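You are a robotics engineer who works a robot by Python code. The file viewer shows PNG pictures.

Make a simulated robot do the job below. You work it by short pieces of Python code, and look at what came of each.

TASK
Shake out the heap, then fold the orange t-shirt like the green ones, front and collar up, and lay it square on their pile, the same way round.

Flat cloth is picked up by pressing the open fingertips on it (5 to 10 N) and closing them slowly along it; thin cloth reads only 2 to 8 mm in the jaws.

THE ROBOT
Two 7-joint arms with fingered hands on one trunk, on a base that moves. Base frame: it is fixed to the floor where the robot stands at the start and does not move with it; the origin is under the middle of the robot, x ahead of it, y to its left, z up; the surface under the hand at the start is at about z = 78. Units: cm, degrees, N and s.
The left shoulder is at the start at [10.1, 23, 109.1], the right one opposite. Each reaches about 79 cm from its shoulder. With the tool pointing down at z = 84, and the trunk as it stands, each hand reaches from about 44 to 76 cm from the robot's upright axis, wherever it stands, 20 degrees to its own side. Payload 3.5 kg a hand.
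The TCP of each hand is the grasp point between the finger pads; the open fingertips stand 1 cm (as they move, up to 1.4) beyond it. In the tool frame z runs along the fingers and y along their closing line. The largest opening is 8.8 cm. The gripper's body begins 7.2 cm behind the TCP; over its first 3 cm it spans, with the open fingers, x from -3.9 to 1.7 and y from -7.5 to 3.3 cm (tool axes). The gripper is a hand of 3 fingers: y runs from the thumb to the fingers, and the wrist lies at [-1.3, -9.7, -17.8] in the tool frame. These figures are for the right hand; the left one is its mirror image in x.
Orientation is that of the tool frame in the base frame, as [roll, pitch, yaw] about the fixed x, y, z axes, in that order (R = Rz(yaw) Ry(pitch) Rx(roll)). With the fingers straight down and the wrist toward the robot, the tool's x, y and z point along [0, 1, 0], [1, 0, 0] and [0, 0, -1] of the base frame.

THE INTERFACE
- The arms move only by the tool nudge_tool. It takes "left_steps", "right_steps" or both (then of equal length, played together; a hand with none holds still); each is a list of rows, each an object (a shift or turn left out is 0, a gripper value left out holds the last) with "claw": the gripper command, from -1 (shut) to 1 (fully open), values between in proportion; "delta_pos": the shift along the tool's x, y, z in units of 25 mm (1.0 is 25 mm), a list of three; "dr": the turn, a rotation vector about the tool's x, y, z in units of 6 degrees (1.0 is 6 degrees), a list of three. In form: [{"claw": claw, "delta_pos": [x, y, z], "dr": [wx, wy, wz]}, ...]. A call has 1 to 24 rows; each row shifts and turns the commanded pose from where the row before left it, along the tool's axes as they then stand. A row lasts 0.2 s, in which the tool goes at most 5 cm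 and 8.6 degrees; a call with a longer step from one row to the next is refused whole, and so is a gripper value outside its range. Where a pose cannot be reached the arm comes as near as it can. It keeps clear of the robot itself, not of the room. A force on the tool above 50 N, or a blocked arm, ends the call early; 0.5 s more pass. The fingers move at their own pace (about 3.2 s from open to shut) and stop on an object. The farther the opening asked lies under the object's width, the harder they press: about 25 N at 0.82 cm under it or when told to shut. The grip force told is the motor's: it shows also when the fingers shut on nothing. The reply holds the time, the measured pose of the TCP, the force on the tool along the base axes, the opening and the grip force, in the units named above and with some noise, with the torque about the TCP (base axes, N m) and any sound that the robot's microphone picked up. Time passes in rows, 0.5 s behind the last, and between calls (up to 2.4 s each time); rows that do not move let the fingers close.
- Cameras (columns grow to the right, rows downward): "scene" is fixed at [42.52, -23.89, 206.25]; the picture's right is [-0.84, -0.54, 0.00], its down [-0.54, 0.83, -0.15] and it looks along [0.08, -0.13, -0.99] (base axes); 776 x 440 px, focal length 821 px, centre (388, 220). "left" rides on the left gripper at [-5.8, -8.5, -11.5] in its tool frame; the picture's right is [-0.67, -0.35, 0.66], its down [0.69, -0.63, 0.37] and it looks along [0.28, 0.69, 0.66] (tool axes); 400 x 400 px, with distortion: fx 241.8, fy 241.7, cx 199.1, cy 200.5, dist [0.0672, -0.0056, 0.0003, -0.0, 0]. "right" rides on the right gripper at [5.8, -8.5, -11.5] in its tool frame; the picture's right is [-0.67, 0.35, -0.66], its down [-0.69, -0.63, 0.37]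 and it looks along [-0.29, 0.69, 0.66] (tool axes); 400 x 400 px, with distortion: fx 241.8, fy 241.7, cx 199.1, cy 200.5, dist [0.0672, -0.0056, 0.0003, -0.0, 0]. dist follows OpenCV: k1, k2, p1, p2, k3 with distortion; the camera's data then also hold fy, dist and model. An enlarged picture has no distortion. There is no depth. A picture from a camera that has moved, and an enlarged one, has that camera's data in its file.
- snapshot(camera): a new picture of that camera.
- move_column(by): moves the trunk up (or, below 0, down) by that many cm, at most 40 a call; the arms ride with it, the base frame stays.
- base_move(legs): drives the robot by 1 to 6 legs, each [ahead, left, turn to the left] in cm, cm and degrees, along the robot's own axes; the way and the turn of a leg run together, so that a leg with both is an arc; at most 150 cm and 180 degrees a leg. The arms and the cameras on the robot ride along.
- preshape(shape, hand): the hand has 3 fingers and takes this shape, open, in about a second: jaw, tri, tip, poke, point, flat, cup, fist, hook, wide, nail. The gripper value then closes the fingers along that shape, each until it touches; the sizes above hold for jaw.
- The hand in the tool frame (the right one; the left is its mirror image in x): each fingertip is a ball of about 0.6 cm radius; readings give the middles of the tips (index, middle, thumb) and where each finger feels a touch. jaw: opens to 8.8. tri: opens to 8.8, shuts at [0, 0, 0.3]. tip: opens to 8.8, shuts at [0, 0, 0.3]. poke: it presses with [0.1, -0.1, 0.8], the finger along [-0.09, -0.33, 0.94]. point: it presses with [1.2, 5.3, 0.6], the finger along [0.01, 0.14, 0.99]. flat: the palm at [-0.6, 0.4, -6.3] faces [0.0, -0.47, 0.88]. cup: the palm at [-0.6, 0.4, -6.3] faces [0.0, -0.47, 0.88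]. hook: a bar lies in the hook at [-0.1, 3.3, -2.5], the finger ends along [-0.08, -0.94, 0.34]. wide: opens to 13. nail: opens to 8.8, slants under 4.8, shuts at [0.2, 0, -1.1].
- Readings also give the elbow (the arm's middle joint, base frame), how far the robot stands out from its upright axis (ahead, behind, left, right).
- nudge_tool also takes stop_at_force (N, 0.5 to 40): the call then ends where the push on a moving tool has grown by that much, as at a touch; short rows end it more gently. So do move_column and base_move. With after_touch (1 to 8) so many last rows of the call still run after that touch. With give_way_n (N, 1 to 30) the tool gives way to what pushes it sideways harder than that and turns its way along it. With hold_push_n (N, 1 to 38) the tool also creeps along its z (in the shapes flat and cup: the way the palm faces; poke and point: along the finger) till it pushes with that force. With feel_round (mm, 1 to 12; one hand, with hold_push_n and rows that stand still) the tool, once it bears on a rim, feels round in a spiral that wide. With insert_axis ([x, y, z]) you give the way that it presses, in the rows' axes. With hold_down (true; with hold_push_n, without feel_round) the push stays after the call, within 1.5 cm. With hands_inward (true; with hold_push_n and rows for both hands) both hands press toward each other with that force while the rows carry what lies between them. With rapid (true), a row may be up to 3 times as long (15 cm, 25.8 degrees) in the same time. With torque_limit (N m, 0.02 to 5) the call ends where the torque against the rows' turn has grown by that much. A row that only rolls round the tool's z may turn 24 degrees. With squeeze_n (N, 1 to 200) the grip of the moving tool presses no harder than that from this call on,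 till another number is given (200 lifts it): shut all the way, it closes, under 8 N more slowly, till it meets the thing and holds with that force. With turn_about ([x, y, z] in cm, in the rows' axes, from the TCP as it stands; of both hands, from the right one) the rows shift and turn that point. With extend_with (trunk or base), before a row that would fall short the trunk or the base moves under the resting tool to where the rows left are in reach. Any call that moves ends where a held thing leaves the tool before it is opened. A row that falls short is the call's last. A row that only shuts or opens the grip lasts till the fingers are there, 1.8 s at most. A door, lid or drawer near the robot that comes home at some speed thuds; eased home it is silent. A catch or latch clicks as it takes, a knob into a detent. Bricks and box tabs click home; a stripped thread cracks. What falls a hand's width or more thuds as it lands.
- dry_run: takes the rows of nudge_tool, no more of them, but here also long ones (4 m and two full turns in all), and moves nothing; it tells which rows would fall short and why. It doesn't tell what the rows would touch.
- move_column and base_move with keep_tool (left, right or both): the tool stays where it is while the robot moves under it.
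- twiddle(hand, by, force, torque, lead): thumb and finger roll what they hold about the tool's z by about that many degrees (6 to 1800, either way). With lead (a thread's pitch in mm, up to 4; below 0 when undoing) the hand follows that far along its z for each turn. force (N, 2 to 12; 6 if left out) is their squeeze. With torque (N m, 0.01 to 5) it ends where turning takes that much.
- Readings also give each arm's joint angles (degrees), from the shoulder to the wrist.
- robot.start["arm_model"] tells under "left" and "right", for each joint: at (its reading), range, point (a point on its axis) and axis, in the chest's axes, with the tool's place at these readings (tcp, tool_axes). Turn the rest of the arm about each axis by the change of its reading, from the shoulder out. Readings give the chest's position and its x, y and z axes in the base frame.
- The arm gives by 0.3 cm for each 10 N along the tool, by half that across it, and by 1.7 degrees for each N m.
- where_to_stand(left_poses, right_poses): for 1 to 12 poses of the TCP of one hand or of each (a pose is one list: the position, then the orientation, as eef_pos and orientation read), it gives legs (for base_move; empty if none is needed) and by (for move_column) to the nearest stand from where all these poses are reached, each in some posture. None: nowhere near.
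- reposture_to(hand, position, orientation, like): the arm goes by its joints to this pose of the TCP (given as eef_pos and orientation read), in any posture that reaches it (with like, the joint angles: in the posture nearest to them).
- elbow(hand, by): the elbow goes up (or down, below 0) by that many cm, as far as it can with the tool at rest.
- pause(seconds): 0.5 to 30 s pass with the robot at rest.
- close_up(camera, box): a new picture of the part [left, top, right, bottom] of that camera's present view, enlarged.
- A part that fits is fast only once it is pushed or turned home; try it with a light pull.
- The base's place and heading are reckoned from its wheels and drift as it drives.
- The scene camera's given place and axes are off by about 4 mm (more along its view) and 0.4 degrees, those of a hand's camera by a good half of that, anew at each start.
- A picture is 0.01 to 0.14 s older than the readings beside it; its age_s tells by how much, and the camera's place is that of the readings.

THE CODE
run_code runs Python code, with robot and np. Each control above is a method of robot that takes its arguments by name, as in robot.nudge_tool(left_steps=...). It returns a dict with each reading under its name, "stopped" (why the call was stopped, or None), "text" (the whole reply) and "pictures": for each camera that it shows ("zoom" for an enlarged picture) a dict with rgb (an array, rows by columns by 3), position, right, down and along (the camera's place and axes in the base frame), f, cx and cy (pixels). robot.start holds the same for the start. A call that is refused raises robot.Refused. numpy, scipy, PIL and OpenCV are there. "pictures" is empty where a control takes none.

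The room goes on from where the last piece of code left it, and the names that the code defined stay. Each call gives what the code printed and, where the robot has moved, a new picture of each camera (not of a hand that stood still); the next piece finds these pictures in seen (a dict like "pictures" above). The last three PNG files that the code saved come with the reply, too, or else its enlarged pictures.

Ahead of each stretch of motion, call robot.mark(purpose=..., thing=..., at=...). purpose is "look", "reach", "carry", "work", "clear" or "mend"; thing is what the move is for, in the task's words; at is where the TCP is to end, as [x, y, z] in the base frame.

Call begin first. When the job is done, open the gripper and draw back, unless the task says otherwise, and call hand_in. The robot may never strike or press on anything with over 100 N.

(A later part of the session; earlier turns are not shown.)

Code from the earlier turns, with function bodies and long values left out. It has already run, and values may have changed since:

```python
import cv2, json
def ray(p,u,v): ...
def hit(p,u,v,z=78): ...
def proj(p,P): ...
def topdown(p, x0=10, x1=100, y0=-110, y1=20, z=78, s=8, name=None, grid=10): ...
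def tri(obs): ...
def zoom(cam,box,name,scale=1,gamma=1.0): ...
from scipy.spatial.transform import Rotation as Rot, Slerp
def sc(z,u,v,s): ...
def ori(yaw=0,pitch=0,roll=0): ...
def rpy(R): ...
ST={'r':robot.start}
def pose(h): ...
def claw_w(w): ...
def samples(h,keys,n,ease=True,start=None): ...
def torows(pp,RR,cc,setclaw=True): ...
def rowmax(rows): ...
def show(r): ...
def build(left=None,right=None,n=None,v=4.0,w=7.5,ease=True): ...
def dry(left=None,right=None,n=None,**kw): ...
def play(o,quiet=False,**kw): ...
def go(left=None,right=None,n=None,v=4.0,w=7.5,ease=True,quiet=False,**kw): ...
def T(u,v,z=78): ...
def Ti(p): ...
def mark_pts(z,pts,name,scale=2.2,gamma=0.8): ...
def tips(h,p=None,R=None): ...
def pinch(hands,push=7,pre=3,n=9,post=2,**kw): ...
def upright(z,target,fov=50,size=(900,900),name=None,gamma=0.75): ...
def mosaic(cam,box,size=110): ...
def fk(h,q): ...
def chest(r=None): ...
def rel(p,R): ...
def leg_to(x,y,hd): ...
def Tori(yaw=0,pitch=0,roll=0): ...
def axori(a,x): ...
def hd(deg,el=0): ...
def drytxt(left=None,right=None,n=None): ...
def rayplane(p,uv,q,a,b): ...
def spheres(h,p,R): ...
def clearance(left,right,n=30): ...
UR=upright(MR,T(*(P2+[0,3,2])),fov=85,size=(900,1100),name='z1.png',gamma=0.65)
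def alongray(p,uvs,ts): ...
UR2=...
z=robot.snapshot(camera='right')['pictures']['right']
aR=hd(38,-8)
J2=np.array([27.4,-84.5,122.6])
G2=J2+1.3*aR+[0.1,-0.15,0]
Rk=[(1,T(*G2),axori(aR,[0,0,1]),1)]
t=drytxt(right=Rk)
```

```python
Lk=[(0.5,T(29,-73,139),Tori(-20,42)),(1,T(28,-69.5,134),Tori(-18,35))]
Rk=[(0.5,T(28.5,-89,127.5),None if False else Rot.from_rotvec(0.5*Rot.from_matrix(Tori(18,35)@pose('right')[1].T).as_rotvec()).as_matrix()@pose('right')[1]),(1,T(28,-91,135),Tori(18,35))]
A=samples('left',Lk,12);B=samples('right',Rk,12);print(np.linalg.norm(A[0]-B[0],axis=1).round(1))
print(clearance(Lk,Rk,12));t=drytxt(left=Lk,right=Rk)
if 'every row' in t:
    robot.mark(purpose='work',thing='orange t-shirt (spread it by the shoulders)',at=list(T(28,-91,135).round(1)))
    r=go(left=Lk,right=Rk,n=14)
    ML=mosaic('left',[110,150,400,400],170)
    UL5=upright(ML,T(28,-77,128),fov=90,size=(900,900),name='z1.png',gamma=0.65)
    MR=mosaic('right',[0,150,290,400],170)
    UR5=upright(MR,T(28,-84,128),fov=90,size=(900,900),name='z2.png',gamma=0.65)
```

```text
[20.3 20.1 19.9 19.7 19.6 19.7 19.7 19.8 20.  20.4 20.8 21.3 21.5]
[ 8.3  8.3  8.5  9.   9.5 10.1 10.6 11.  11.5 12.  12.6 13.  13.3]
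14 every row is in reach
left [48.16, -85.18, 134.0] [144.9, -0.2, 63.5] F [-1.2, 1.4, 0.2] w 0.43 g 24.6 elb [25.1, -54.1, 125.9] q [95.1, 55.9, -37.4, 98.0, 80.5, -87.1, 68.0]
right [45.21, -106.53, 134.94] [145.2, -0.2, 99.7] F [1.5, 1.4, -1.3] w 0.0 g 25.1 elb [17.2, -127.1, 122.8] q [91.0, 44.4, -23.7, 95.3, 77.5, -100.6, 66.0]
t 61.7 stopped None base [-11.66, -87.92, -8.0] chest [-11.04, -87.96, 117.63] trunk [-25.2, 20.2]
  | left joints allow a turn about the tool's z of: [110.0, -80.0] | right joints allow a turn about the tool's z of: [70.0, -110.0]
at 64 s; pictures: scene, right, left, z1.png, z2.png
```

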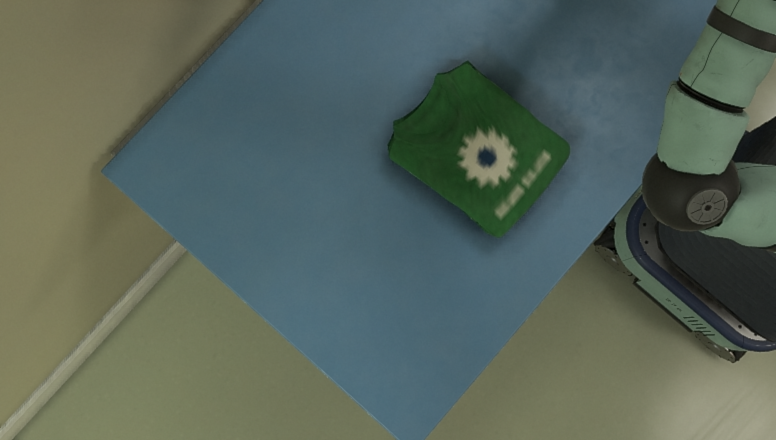

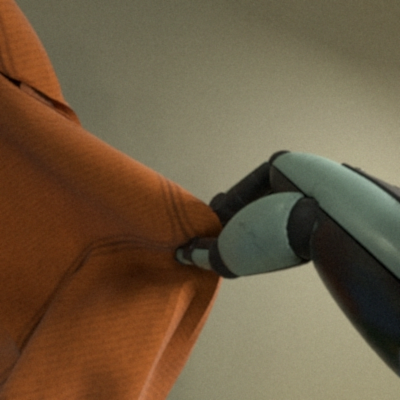

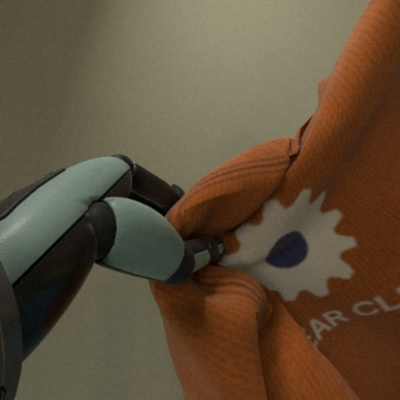

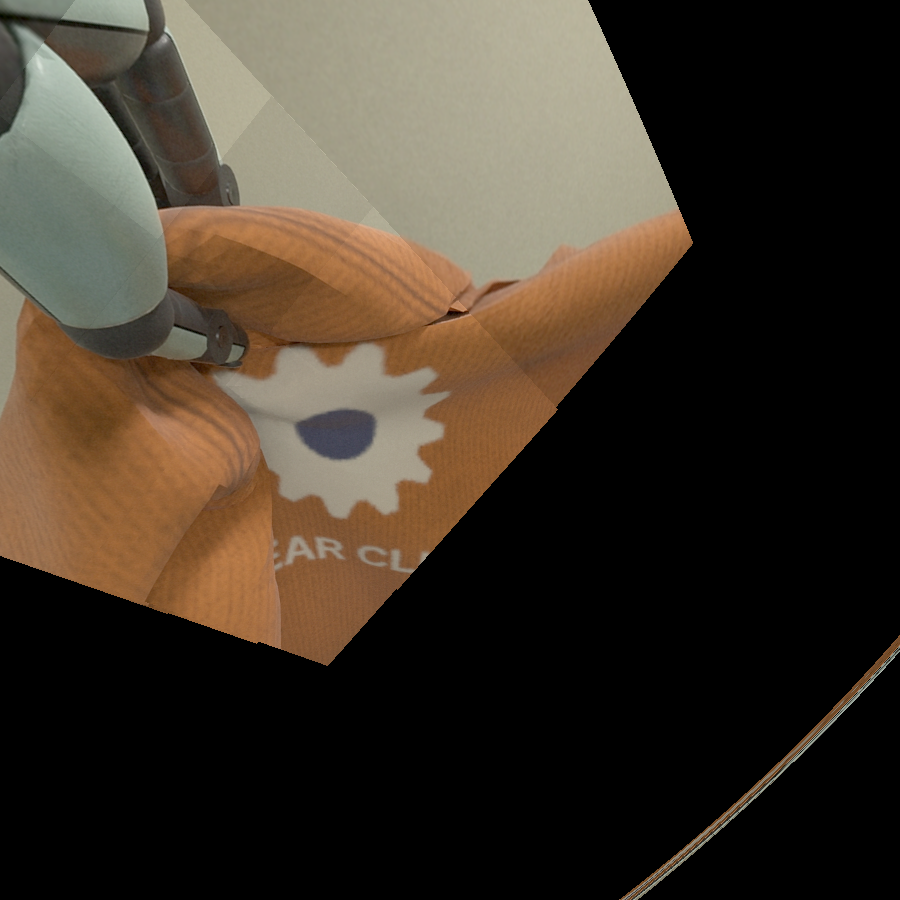

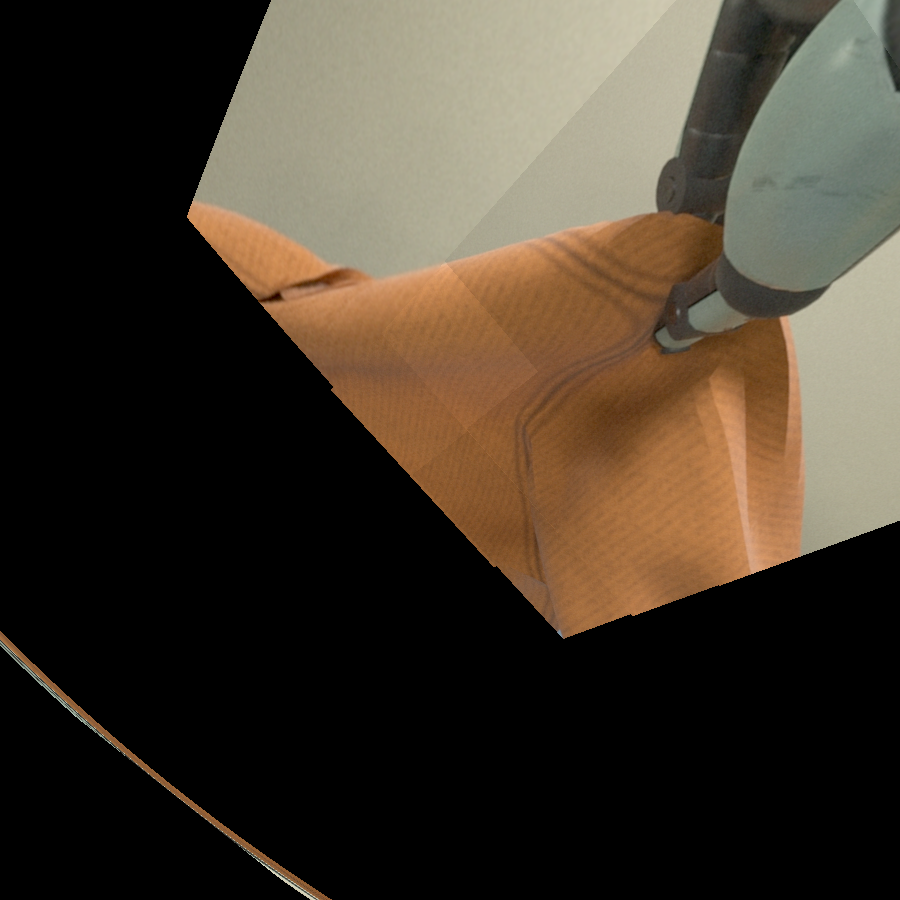

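```python
PRt=np.array([30,-83,143.]);aL=hd(-48,-10);J1=np.array([27.5,-77.5,117])
RL=axori(aL,[0,0,-1])
Lk=[(0.3,T(27.3,-68.8,135),None,1),(0.6,T(22,-63,130),Rot.from_rotvec(0.4*Rot.from_matrix(RL@pose('left')[1].T).as_rotvec()).as_matrix()@pose('left')[1],1),(1,T(*(J1-11*aL)),RL,1)]
Rk=[(0.3,T(28,-90.3,135.5),None),(1,T(*PRt),Tori(20,48))]
print(clearance(Lk,Rk,12));t=drytxt(left=Lk,right=Rk)
if 'every row' in t:
    o=build(Lk,Rk,24);print(rowmax(o['left']),rowmax(o['right']))
    for x in o['left']: x['claw']=1.0
    robot.mark(purpose='mend',thing='orange t-shirt (grip the first shoulder anew)',at=list(T(*J1).round(1)))
    r=play(o)
```

```text
[13.4 13.4 13.3 13.3 13.3 14.9 17.5 19.  18.9 18.7 18.6 18.7 18.8]
20 every row is in reach
(np.float64(1.8996134639710258), np.float64(5.852240617062836)) (np.float64(1.0076825206879396), np.float64(0.8602426634386369))
left [40.52, -84.09, 118.89] [-178.8, 80.2, 125.2] F [-0.4, 1.5, 3.1] w 8.31 g 0.0 elb [20.5, -52.9, 102.4] q [47.8, 40.4, -21.8, 137.3, 40.3, -100.6, 162.1]
right [48.18, -98.82, 142.98] [132.1, -0.1, 102.1] F [0.6, 0.5, -2.4] w 0.0 g 25.7 elb [19.4, -120.6, 126.3] q [101.3, 33.8, -26.5, 83.3, 60.4, -86.8, 60.9]
t 69.1 stopped None base [-11.66, -87.92, -8.0] chest [-11.05, -87.92, 117.6] trunk [-25.2, 20.2]
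  | left joints allow a turn about the tool's z of: [90.0, -30.0] | right joints allow a turn about the tool's z of: [90.0, -90.0]
at 69 s; pictures: scene, right, left
```

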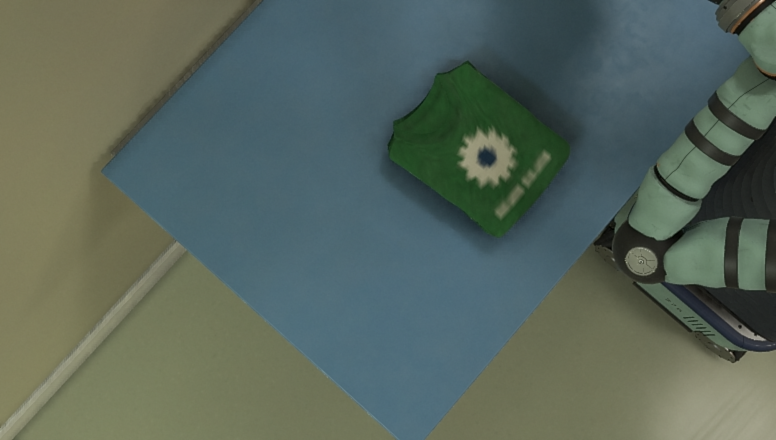

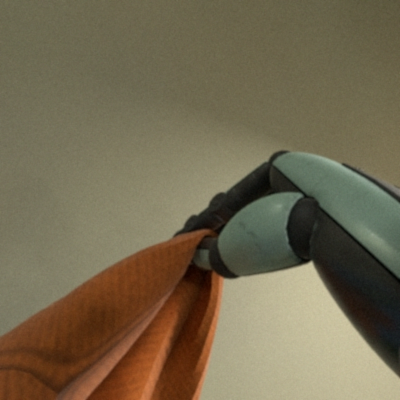

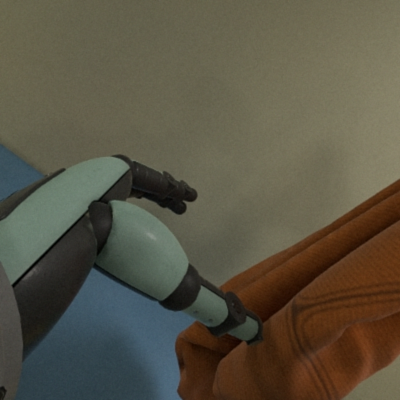

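```python
ML=mosaic('left',[140,150,400,400],150)
UL6=upright(ML,T(*J1),fov=85,size=(900,1100),name='z1.png',gamma=0.6)
MR=mosaic('right',[0,210,230,400],150)
UR6=upright(MR,T(*(PRt+[0,1,-7])),fov=80,size=(900,900),name='z2.png',gamma=0.6)
print(Ti(UL6['position']))
```

```text
[  7.15864748 -67.53027666 126.6       ]
at 75 s; pictures: z1.png, z2.png
```

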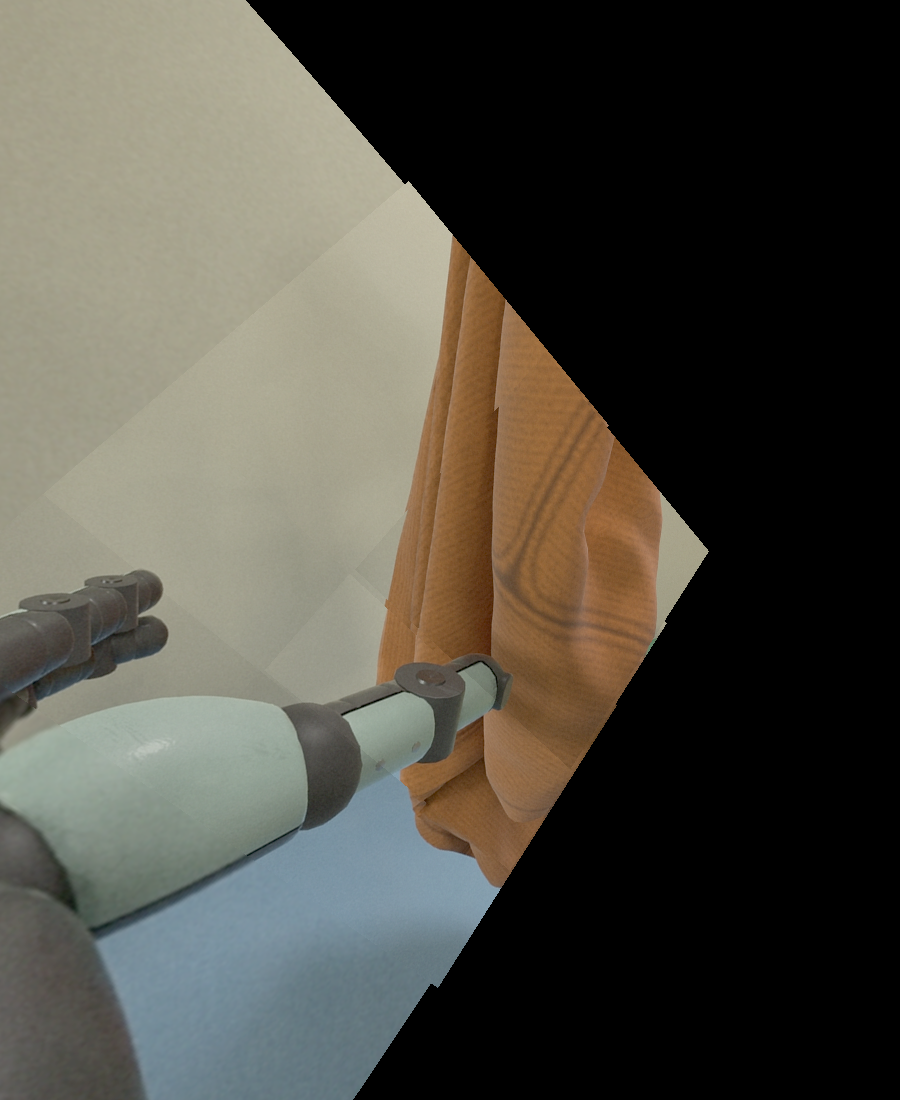

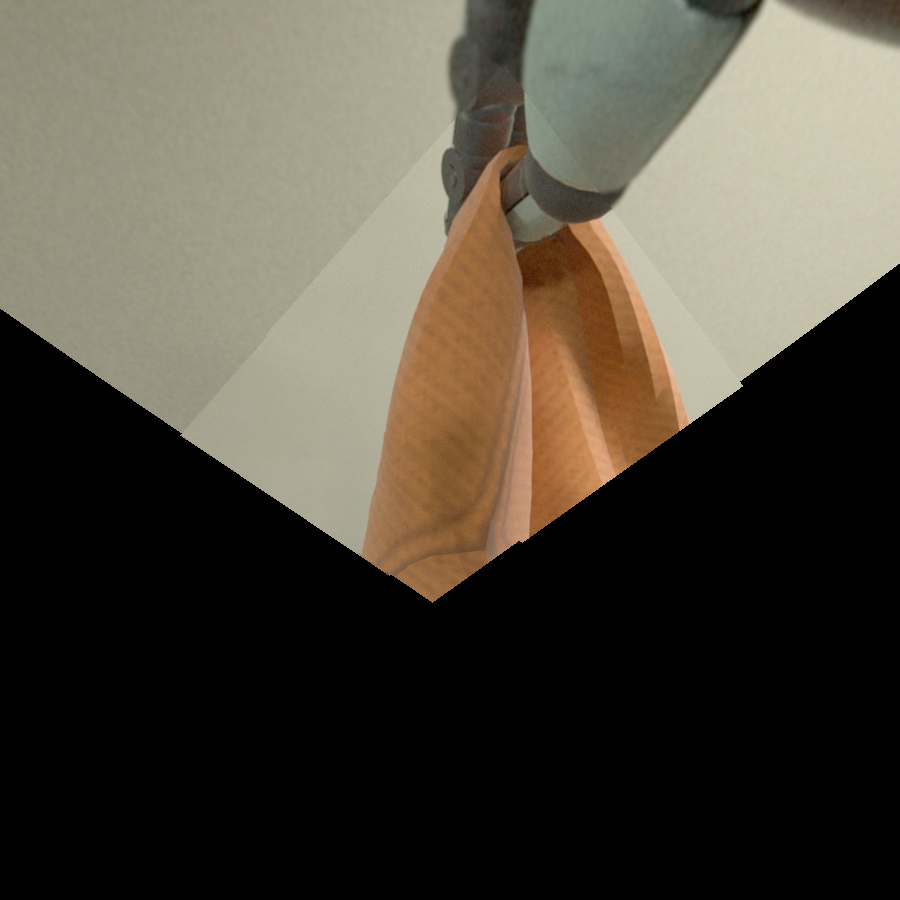

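```python
Z6=zoom('left',[240,240,400,400],None)
U6=upright(Z6,T(*J1),fov=85,size=(900,1100),name='z2.png',gamma=0.6)
alongray(UL6,[(507,580)],(21,23,25,27,29))
o_=np.array(UL6['position']);d_=ray(UL6,507,580);J1e=Ti(o_+24.5*d_/np.linalg.norm(d_))
aL=hd(-52,-10)
Lk=[(1,T(*(J1e-7*aL)),axori(aL,[0,0,-1]),claw_w(7))]
t=drytxt(left=Lk)
if 'every row' in t:
    r=go(left=Lk,n=5)
```

```text
21 [[23.2, -77.6, 117.5]]
23 [[24.7, -78.6, 116.6]]
25 [[26.2, -79.5, 115.8]]
27 [[27.8, -80.5, 114.9]]
29 [[29.3, -81.4, 114.0]]
2 every row is in reach
left [41.19, -88.61, 117.15] [179.4, 79.9, 119.2] F [-2.1, 0.1, 2.0] w 7.29 g 1.8 elb [20.0, -58.0, 98.9] q [46.3, 28.8, -22.8, 131.9, 32.9, -95.0, 151.0]
right [48.21, -98.83, 143.01] [132.0, -0.1, 102.1] F [0.6, 1.8, -0.4] w 0.0 g 25.6 elb [19.4, -120.6, 126.3] q [101.5, 33.7, -26.5, 83.1, 60.4, -86.8, 60.9]
t 76.9 stopped None base [-11.66, -87.92, -8.0] chest [-11.04, -87.96, 117.57] trunk [-25.2, 20.2]
  | left joints allow a turn about the tool's z of: [330.0, -40.0]
at 77 s; pictures: scene, left, z2.png
```

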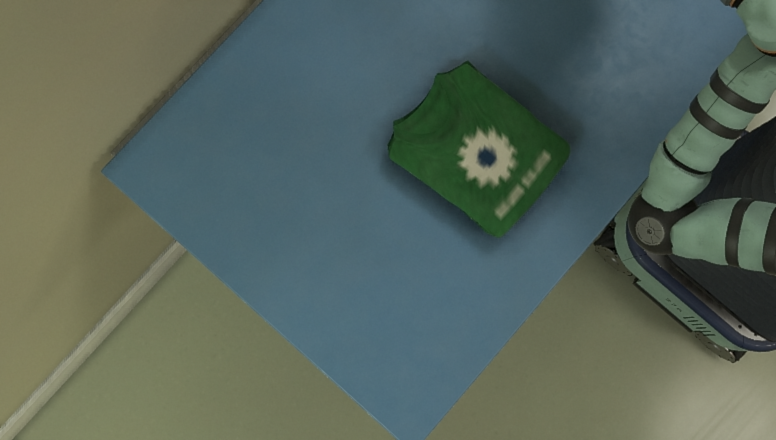

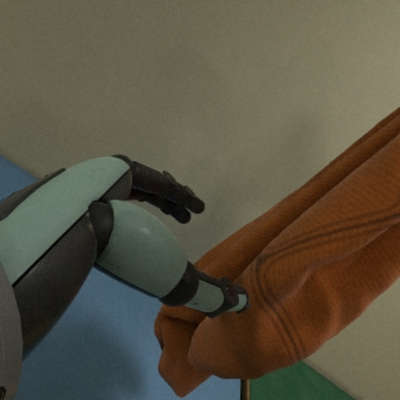

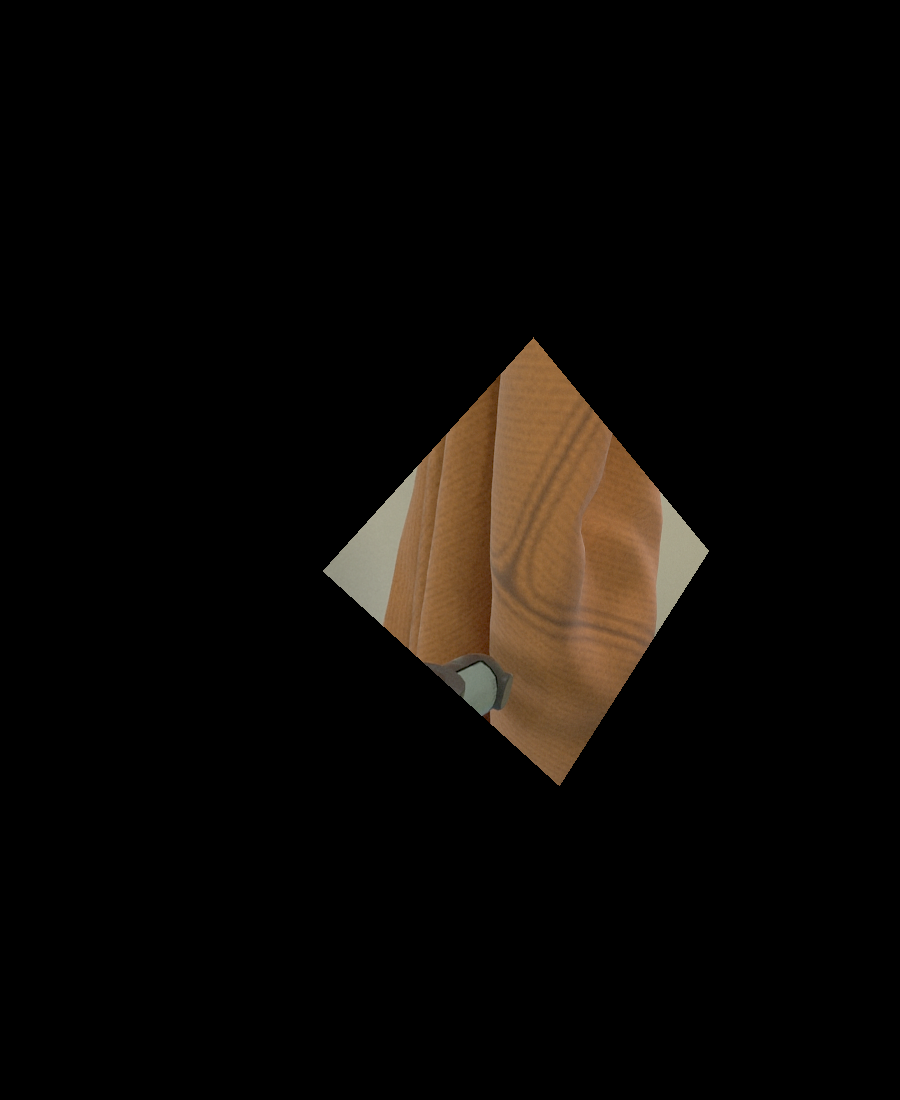

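```python
Z7=zoom('left',[170,150,400,380],None)
U7=upright(Z7,T(*J1e),fov=70,size=(900,1100),name='z1.png',gamma=0.6)
```

```text
at 77 s; pictures: z1.png
```

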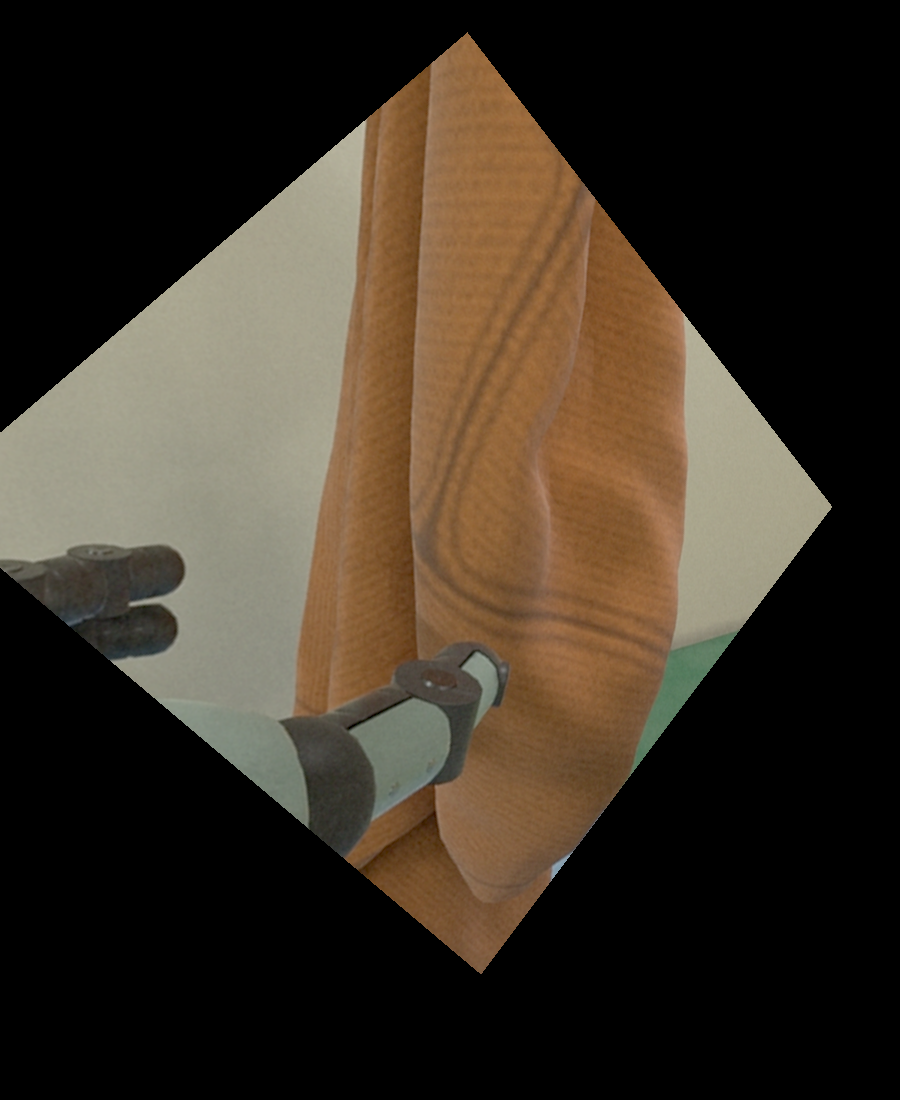

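```python
for nm,a,b in [('j1',(506,580),(423,548)),('kink',(578,623),(538,617)),('right',(654,638),(671,650)),('crease',(581,535),(537,462))]:
    X,e=tri([(U6,*a),(U7,*b)]);print(nm,Ti(X).round(1),e,np.linalg.norm(X-U7['position']).round(1))
print(Ti(pose('left')[0]),ST['r']['left_fingertips'],Ti(U7['position']))
alongray(U7,[(423,548),(538,617),(671,650),(375,548)],(19,21,23,25))
```

```text
j1 [ 22.  -76.8 118.2] [array([-0.1,  0.5]), array([ 0.1, -0.9])] 16.0
kink [ 20.7 -78.8 116.7] [array([0. , 0.8]), array([ 0. , -1.3])] 16.5
right [ 21.3 -83.1 114.6] [array([1.2, 3.8]), array([-1.7, -5.9])] 20.3
crease [ 20.2 -78.2 120.2] [array([ 1.5, -3.1]), array([-2.3,  5. ])] 14.4
[ 21.57522839 -73.88435369 117.15      ] [[-0.51, 3.95, 0.37], [0.91, 4.01, 0.26], [0.09, -3.8, 0.38]] [  8.65890349 -70.99133602 124.87      ]
19 [[24.5, -77.9, 116.9], [22.5, -80.0, 115.5], [20.4, -82.3, 115.1], [24.9, -76.8, 116.9]]
21 [[26.1, -78.6, 116.1], [24.0, -80.9, 114.5], [21.6, -83.5, 114.1], [26.6, -77.4, 116.1]]
23 [[27.8, -79.3, 115.2], [25.4, -81.9, 113.5], [22.9, -84.7, 113.0], [28.3, -78.0, 115.2]]
25 [[29.5, -80.1, 114.4], [26.9, -82.8, 112.5], [24.1, -85.9, 112.0], [30.0, -78.6, 114.4]]
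at 77 s; pictures: none, as the robot has not moved
```

```python
def ribs(p,c,half=50):
    g=p['rgb'][c[1]-half:c[1]+half,c[0]-half:c[0]+half,0].astype(float)
    g=g-cv2.GaussianBlur(g,(0,0),8);w=np.hanning(2*half);F=np.abs(np.fft.fftshift(np.fft.fft2(g*np.outer(w,w),(1024,1024))))
    yy,xx=np.mgrid[-512:512,-512:512];F[(np.hypot(xx,yy)<1024/30)|(yy<0)]=0
    i=np.unravel_index(F.argmax(),F.shape);fy_,fx_=(i[0]-512)/1024,(i[1]-512)/1024
    per=1/fy_
    d1=ray(p,c[0],c[1]-per/2);d2=ray(p,c[0],c[1]+per/2)
    dz=d1[2]/np.linalg.norm(d1[:2])-d2[2]/np.linalg.norm(d2[:2])
    return round(per,1),round(np.degrees(np.arctan2(fx_,fy_)),0),round(1/dz,1)
for c in [(430,330),(420,420),(450,380)]: print('ref',c,ribs(UR2,c,45))
print('ref horiz dist',np.linalg.norm((T(27.4,-84.5,122.8)-UR2['position'])[:2]))
for c in [(480,130),(470,220),(495,480),(620,330)]: print('now',c,ribs(U7,c,45))
Z8=zoom('left',[170,150,400,380],None)
U8=upright(Z8,T(*J1e),fov=70,size=(900,1100),name='z1.png',gamma=0.6)
```

```text
ref (430, 330) (np.float64(12.3), np.float64(-7.0), np.float64(54.8))
ref (420, 420) (np.float64(10.7), np.float64(-10.0), np.float64(56.0))
ref (450, 380) (np.float64(11.8), np.float64(-12.0), np.float64(53.6))
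ref horiz dist 18.288432933910574
now (480, 130) (np.float64(19.7), np.float64(3.0), np.float64(51.2))
now (470, 220) (np.float64(18.3), np.float64(1.0), np.float64(50.5))
now (495, 480) (np.float64(20.1), np.float64(-43.0), np.float64(34.9))
now (620, 330) (np.float64(15.1), np.float64(-21.0), np.float64(56.1))
at 77 s; pictures: z1.png
```

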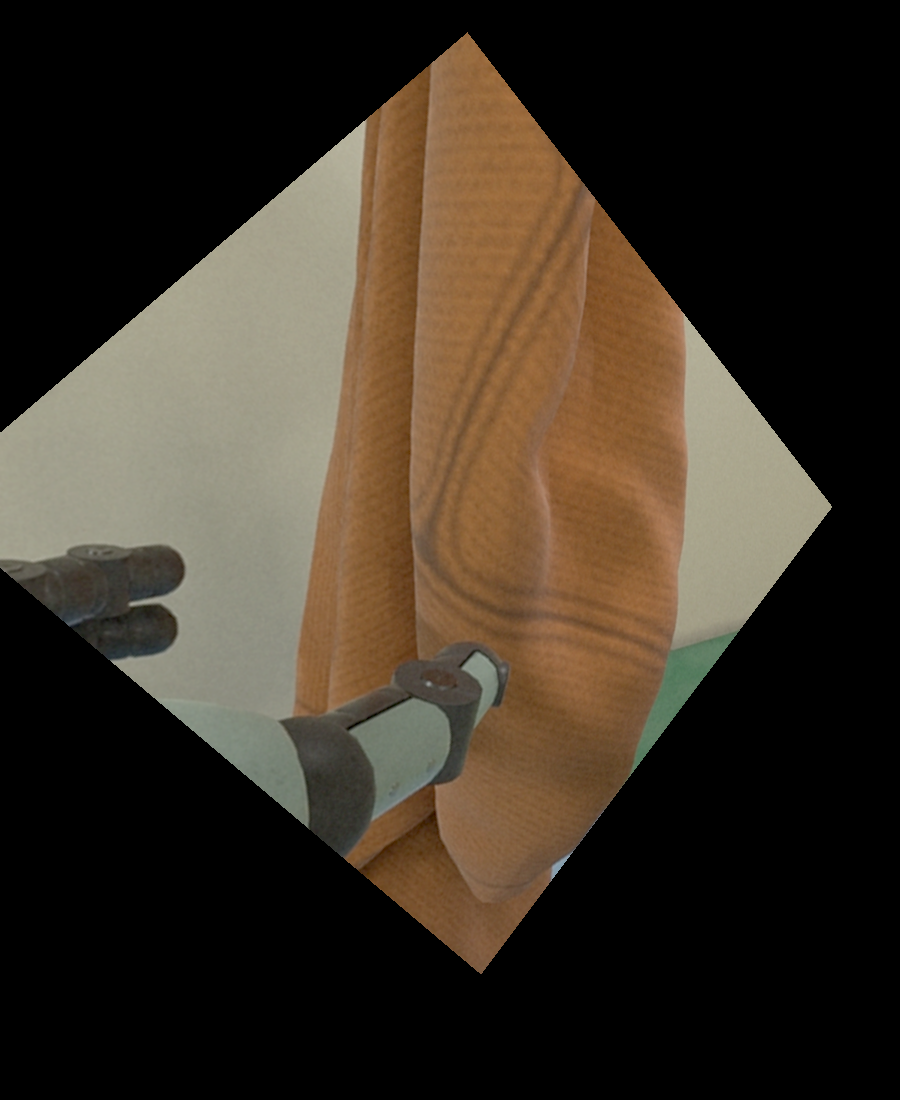

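```python
aL=hd(-68,-10);J1=np.array([22.6,-77.05,117.7])
Lk=[(1,T(*(J1+0.8*aL)),axori(aL,[0,0,-1]),None)]
t=drytxt(left=Lk)
if 'every row' in t:
    r=go(left=Lk,n=5)
    Z9=zoom('left',[130,130,370,370],None)
    U9=upright(Z9,T(*J1),fov=70,size=(900,1100),name='z1.png',gamma=0.6)
```

```text
3 every row is in reach
left [41.98, -92.58, 117.59] [-179.4, 80.2, 104.3] F [-0.2, -0.6, 2.0] w 6.94 g 0.0 elb [21.3, -56.6, 101.2] q [49.8, 33.2, -23.1, 123.3, 42.6, -73.1, 137.6]
right [48.22, -98.82, 143.01] [132.0, -0.1, 102.1] F [1.2, 1.9, -1.1] w 0.0 g 25.4 elb [19.4, -120.6, 126.3] q [101.5, 33.7, -26.5, 83.2, 60.4, -86.8, 60.9]
t 78.6 stopped None base [-11.66, -87.92, -8.0] chest [-11.02, -87.96, 117.57] trunk [-25.2, 20.2]
  | left joints allow a turn about the tool's z of: [340.0, -40.0]
at 79 s; pictures: scene, left, z1.png
```

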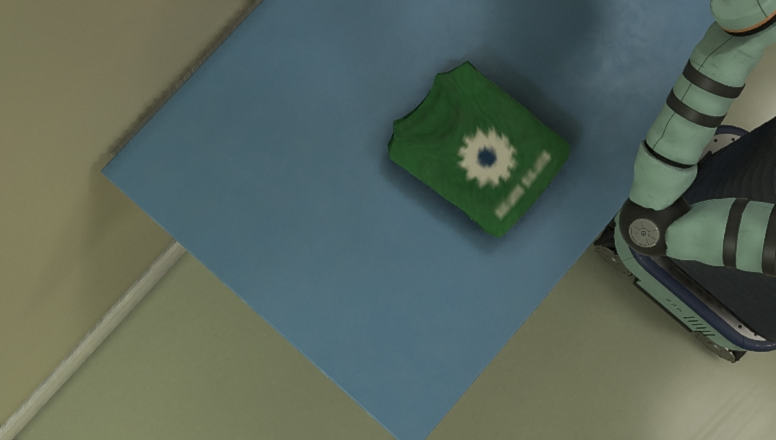

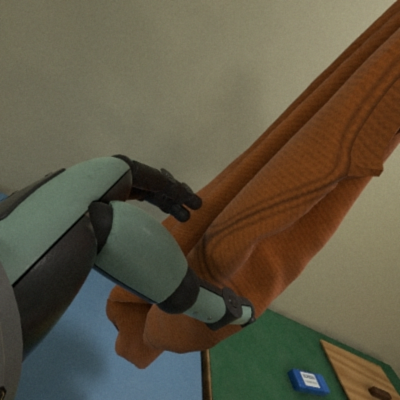

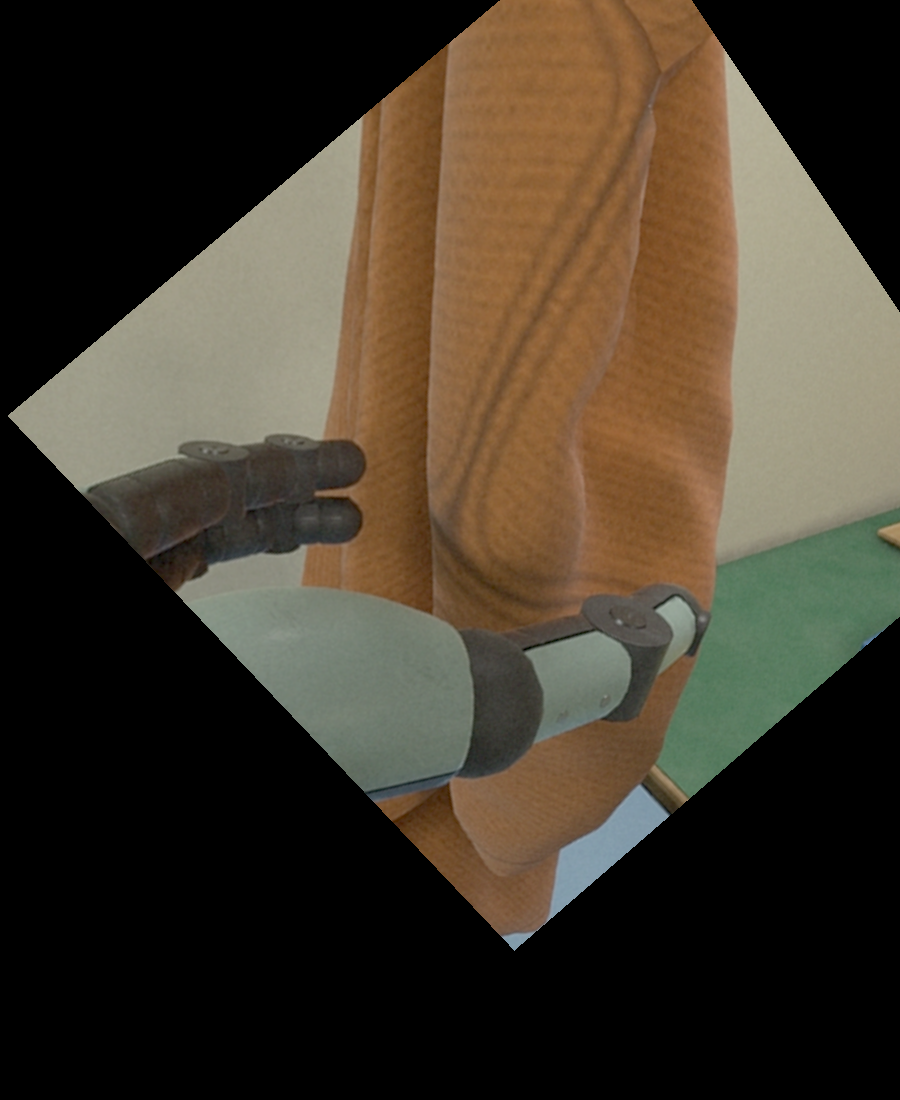

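```python
print(Ti(U9['position']),Ti(pose('left')[0]))
for nm,a,b,c in [('j1',(506,580),(423,548),(443,522)),('crease',(581,535),(537,462),(576,420))]:
    for ob in ([(U6,*a),(U7,*b),(U9,*c)],[(U7,*b),(U9,*c)],[(U6,*a),(U9,*c)]):
        X,e=tri(ob);p,R=pose('left');print(nm,Ti(X).round(1),e,'tool',(R.T@(X-p)).round(1))
for c in [(500,100),(490,200)]: print(c,ribs(U9,c,45))
```

```text
[ 11.30676068 -71.27568143 125.27      ] [ 22.92472069 -77.70061764 117.59      ]
j1 [ 23.1 -77.3 117.7] [array([-4.6, -3.3]), array([ 1. , -5.8]), array([ 7.1, 12.4])] tool [-0.1  0.3 -0.3]
j1 [ 26.8 -78.9 115.8] [array([ 1.7, -1.1]), array([-1.9,  1.3])] tool [1.4 3.1 2.8]
j1 [ 22.6 -77.  118.1] [array([-3.6, -5.9]), array([ 6.4, 10.6])] tool [-0.4 -0.1 -0.8]
crease [ 21.5 -79.1 119.9] [array([ -3.7, -10.5]), array([-1. , -3.6]), array([ 7.6, 23.8])] tool [-2.4 -1.8  0.4]
crease [ 25.3 -81.6 118.4] [array([ 3.4, -4.6]), array([-3.9,  5.3])] tool [-1.6  0.8  4.3]
crease [ 16.9 -75.4 122.2] [array([  0.4, -17.2]), array([-1.5, 39.5])] tool [-3.8 -4.8 -5.1]
(500, 100) (np.float64(23.3), np.float64(3.0), np.float64(44.9))
(490, 200) (np.float64(21.8), np.float64(-5.0), np.float64(42.7))
at 79 s; pictures: none, as the robot has not moved
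```

```python
p,R=pose('left')
o=build(left=[(1,p+R@np.array([0.3,0.6,1.9]),R)],n=3);o['left']+=[{'claw':-0.1},{'claw':-1},{'claw':-1}]
r=play(o);print(r['left_fingertips'])
Z9=zoom('left',[130,130,370,370],None)
U10=upright(Z9,T(*J1),fov=70,size=(900,1100),name='z1.png',gamma=0.6)
```

```text
left [42.99, -94.27, 116.98] [-179.4, 80.2, 104.3] F [0.2, -0.5, 1.1] w 0.0 g 24.9 elb [21.8, -57.8, 101.4] q [51.3, 31.4, -25.5, 119.7, 39.5, -70.9, 137.5]
right [48.21, -98.82, 143.01] [132.0, -0.1, 102.1] F [0.0, 0.8, -1.5] w 0.0 g 25.2 elb [19.4, -120.6, 126.3] q [101.4, 33.7, -26.5, 83.2, 60.4, -86.8, 60.9]
t 82.8 stopped None base [-11.66, -87.92, -8.0] chest [-11.03, -87.95, 117.6] trunk [-25.2, 20.2]
  | left joints allow a turn about the tool's z of: [340.0, -40.0]
[[-0.52, 0.31, 0.44], [0.86, 0.21, 0.37], [-0.07, -0.76, 0.46]]
at 83 s; pictures: scene, left, z1.png
```

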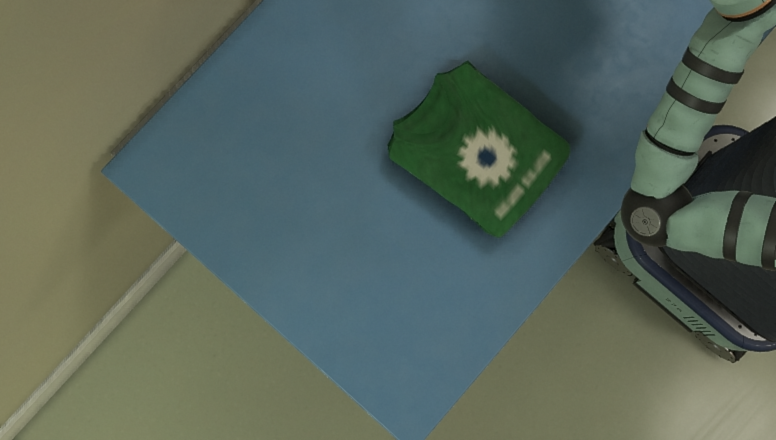

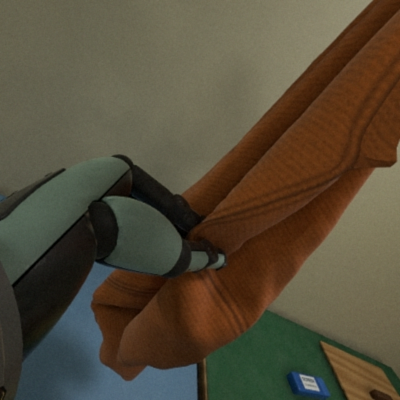

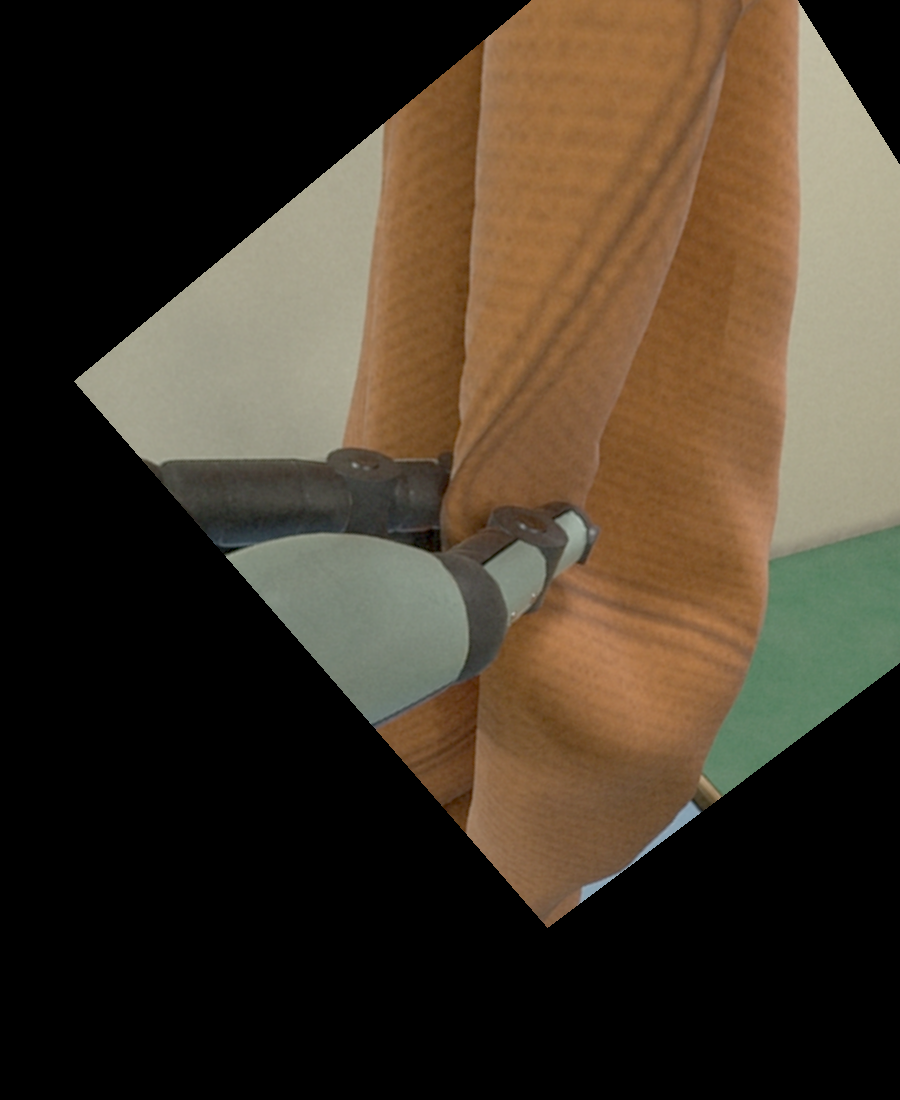

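```python
def mix(Ra,Rb,f): return Rot.from_rotvec(f*Rot.from_matrix(Rb@Ra.T).as_rotvec()).as_matrix()@Ra
pl,Rl=pose('left');pr_,Rr=pose('right');print(np.linalg.norm(pl-pr_))
Lk=[(0.5,T(26.5,-70,124.5),mix(Rl,Tori(-15,35),0.5)),(1,T(28,-66.8,134),Tori(-15,35))]
Rk=[(0.5,T(29,-90.5,140.5),mix(Rr,Tori(15,35),0.5)),(1,T(28,-94.2,134),Tori(15,35))]
A=samples('left',Lk,12);B=samples('right',Rk,12);print(np.linalg.norm(A[0]-B[0],axis=1).round(1))
t=drytxt(left=Lk,right=Rk)
if 'every row' in t:
    robot.mark(purpose='work',thing='orange t-shirt (spread it by the shoulders)',at=list(T(28,-66.8,134).round(1)))
    r=go(left=Lk,right=Rk,n=14)
    ML=mosaic('left',[110,150,400,400],170)
    UL5=upright(ML,T(28,-74,128),fov=90,size=(900,900),name='z1.png',gamma=0.65)
    MR=mosaic('right',[0,150,290,400],170)
    UR5=upright(MR,T(28,-87,128),fov=90,size=(900,900),name='z2.png',gamma=0.65)
```

```text
26.9353262463999
[26.9 26.6 26.2 25.9 25.9 26.  26.1 26.2 26.3 26.6 27.  27.3 27.4]
13 every row is in reach
left [48.53, -82.6, 134.04] [145.1, -0.3, 66.6] F [-0.1, 1.8, 0.9] w 0.0 g 24.5 elb [24.8, -53.1, 125.3] q [93.1, 57.3, -34.4, 98.9, 80.8, -90.7, 68.7]
right [44.58, -109.71, 134.01] [145.0, -0.1, 96.7] F [0.1, 1.0, -0.1] w 0.0 g 24.6 elb [16.0, -129.2, 121.8] q [87.8, 48.2, -22.5, 98.7, 77.8, -101.4, 67.4]
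t 89.6 stopped None base [-11.66, -87.92, -8.0] chest [-11.04, -87.99, 117.6] trunk [-25.2, 20.2]
  | left joints allow a turn about the tool's z of: [120.0, -70.0] | right joints allow a turn about the tool's z of: [70.0, -120.0]
at 94 s; pictures: scene, right, left, z1.png, z2.png
```

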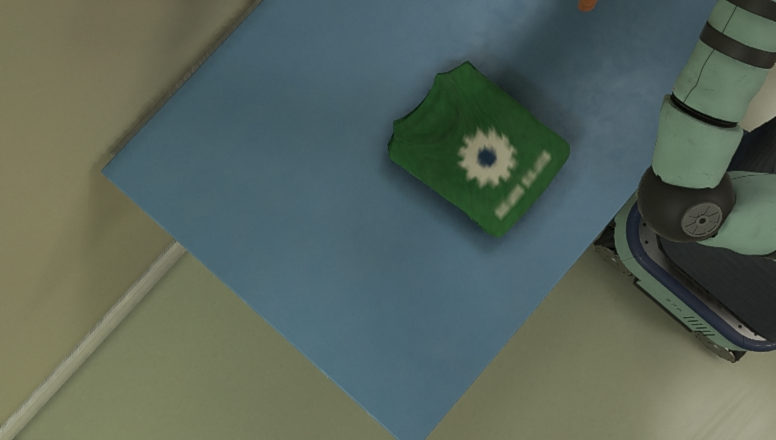

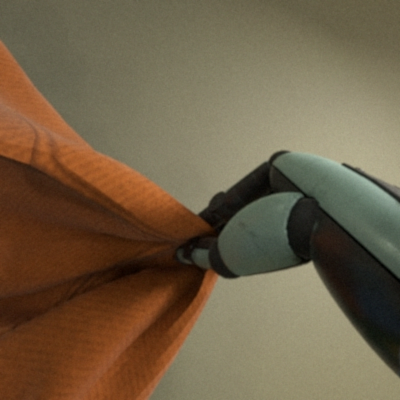

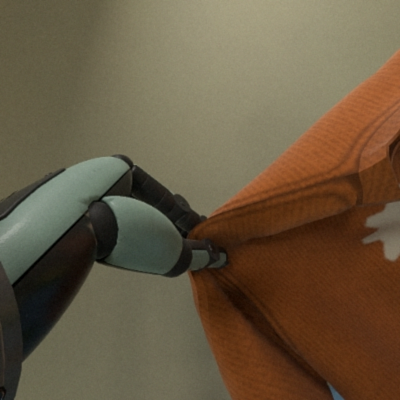

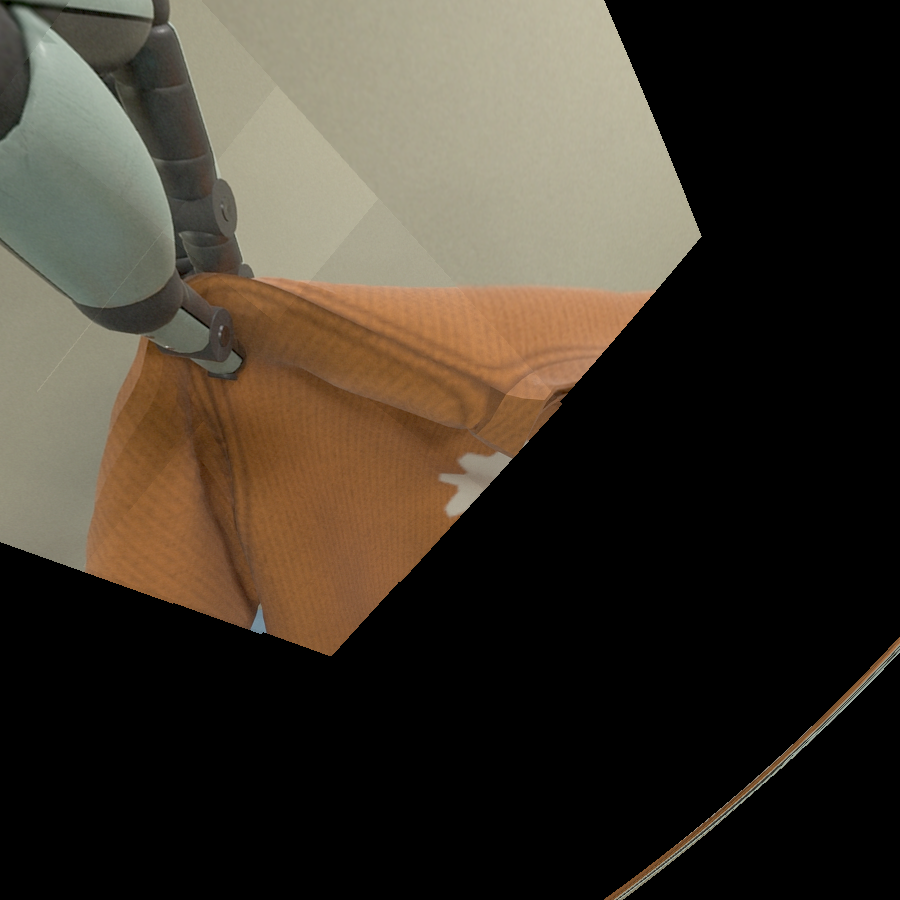

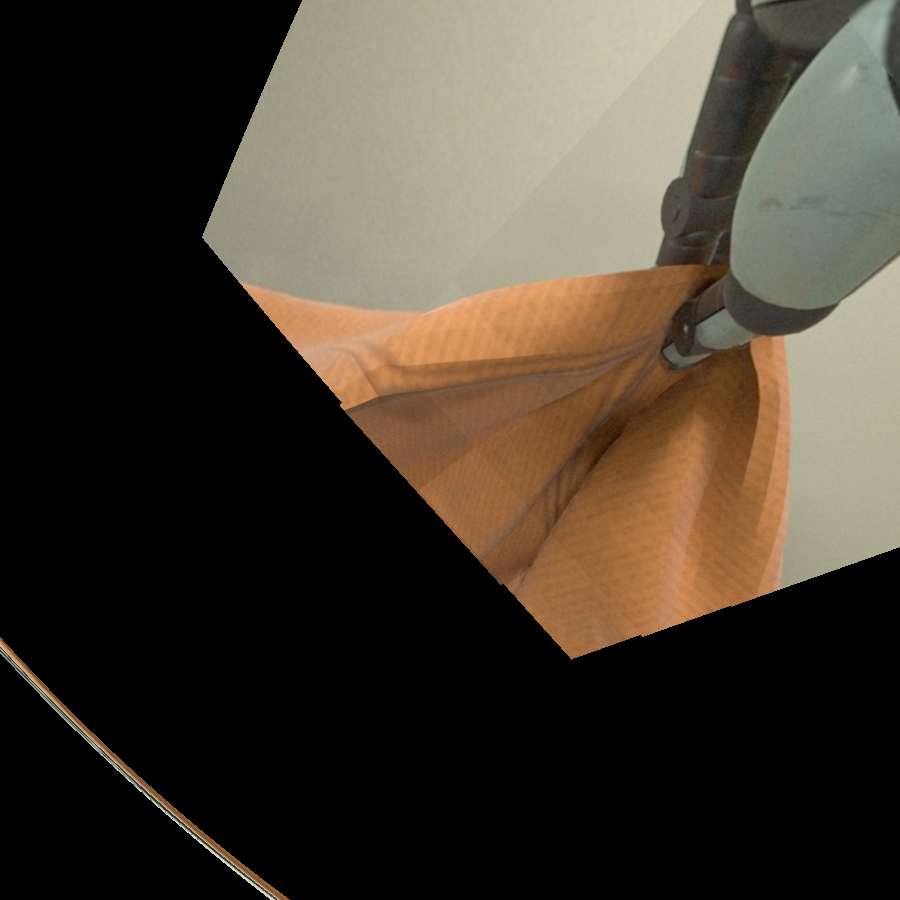

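```python
def pair(u,z,pit,half=13.9,vc=-80.0,yaw=15):
    return (T(u,vc+half,z),Tori(-yaw,pit)),(T(u,vc-half,z),Tori(yaw,pit))
def pairkeys(lst,**kw):
    L=[];R=[]
    for f,u,z,pit in lst:
        a,b=pair(u,z,pit,**kw);L.append((f,)+a);R.append((f,)+b)
    return L,R
for sh in (0,3,5):
  for u0 in (50,53):
    L,R=pairkeys([(0.25,u0-sh,122,50),(0.55,u0-sh-19,106,45),(0.9,6-sh,87,42),(1,8-sh,80.5,40)])
    print(sh,u0,end=' ');drytxt(L,R)
```

```text
0 50 39 every row is in reach
0 53 43 every row is in reach
3 50 34 every row is in reach
3 53 39 every row is in reach
5 50 31 left hand would fall short: row 18, 19 (row 18: joint 4 at its end (1 is at the shoulder); short by 4.1 cm and 0.0 degrees; another posture of the arm reaches the last pose; with extend_with the robot looks for a place from which the rows are in reach)
5 53 35 left hand would fall short: row 18, 19 (row 18: joint 4 at its end (1 is at the shoulder); short by 1.9 cm and 0.0 degrees; another posture of the arm reaches the last pose; with extend_with the robot looks for a place from which the rows are in reach)
at 99 s; pictures: scene
```

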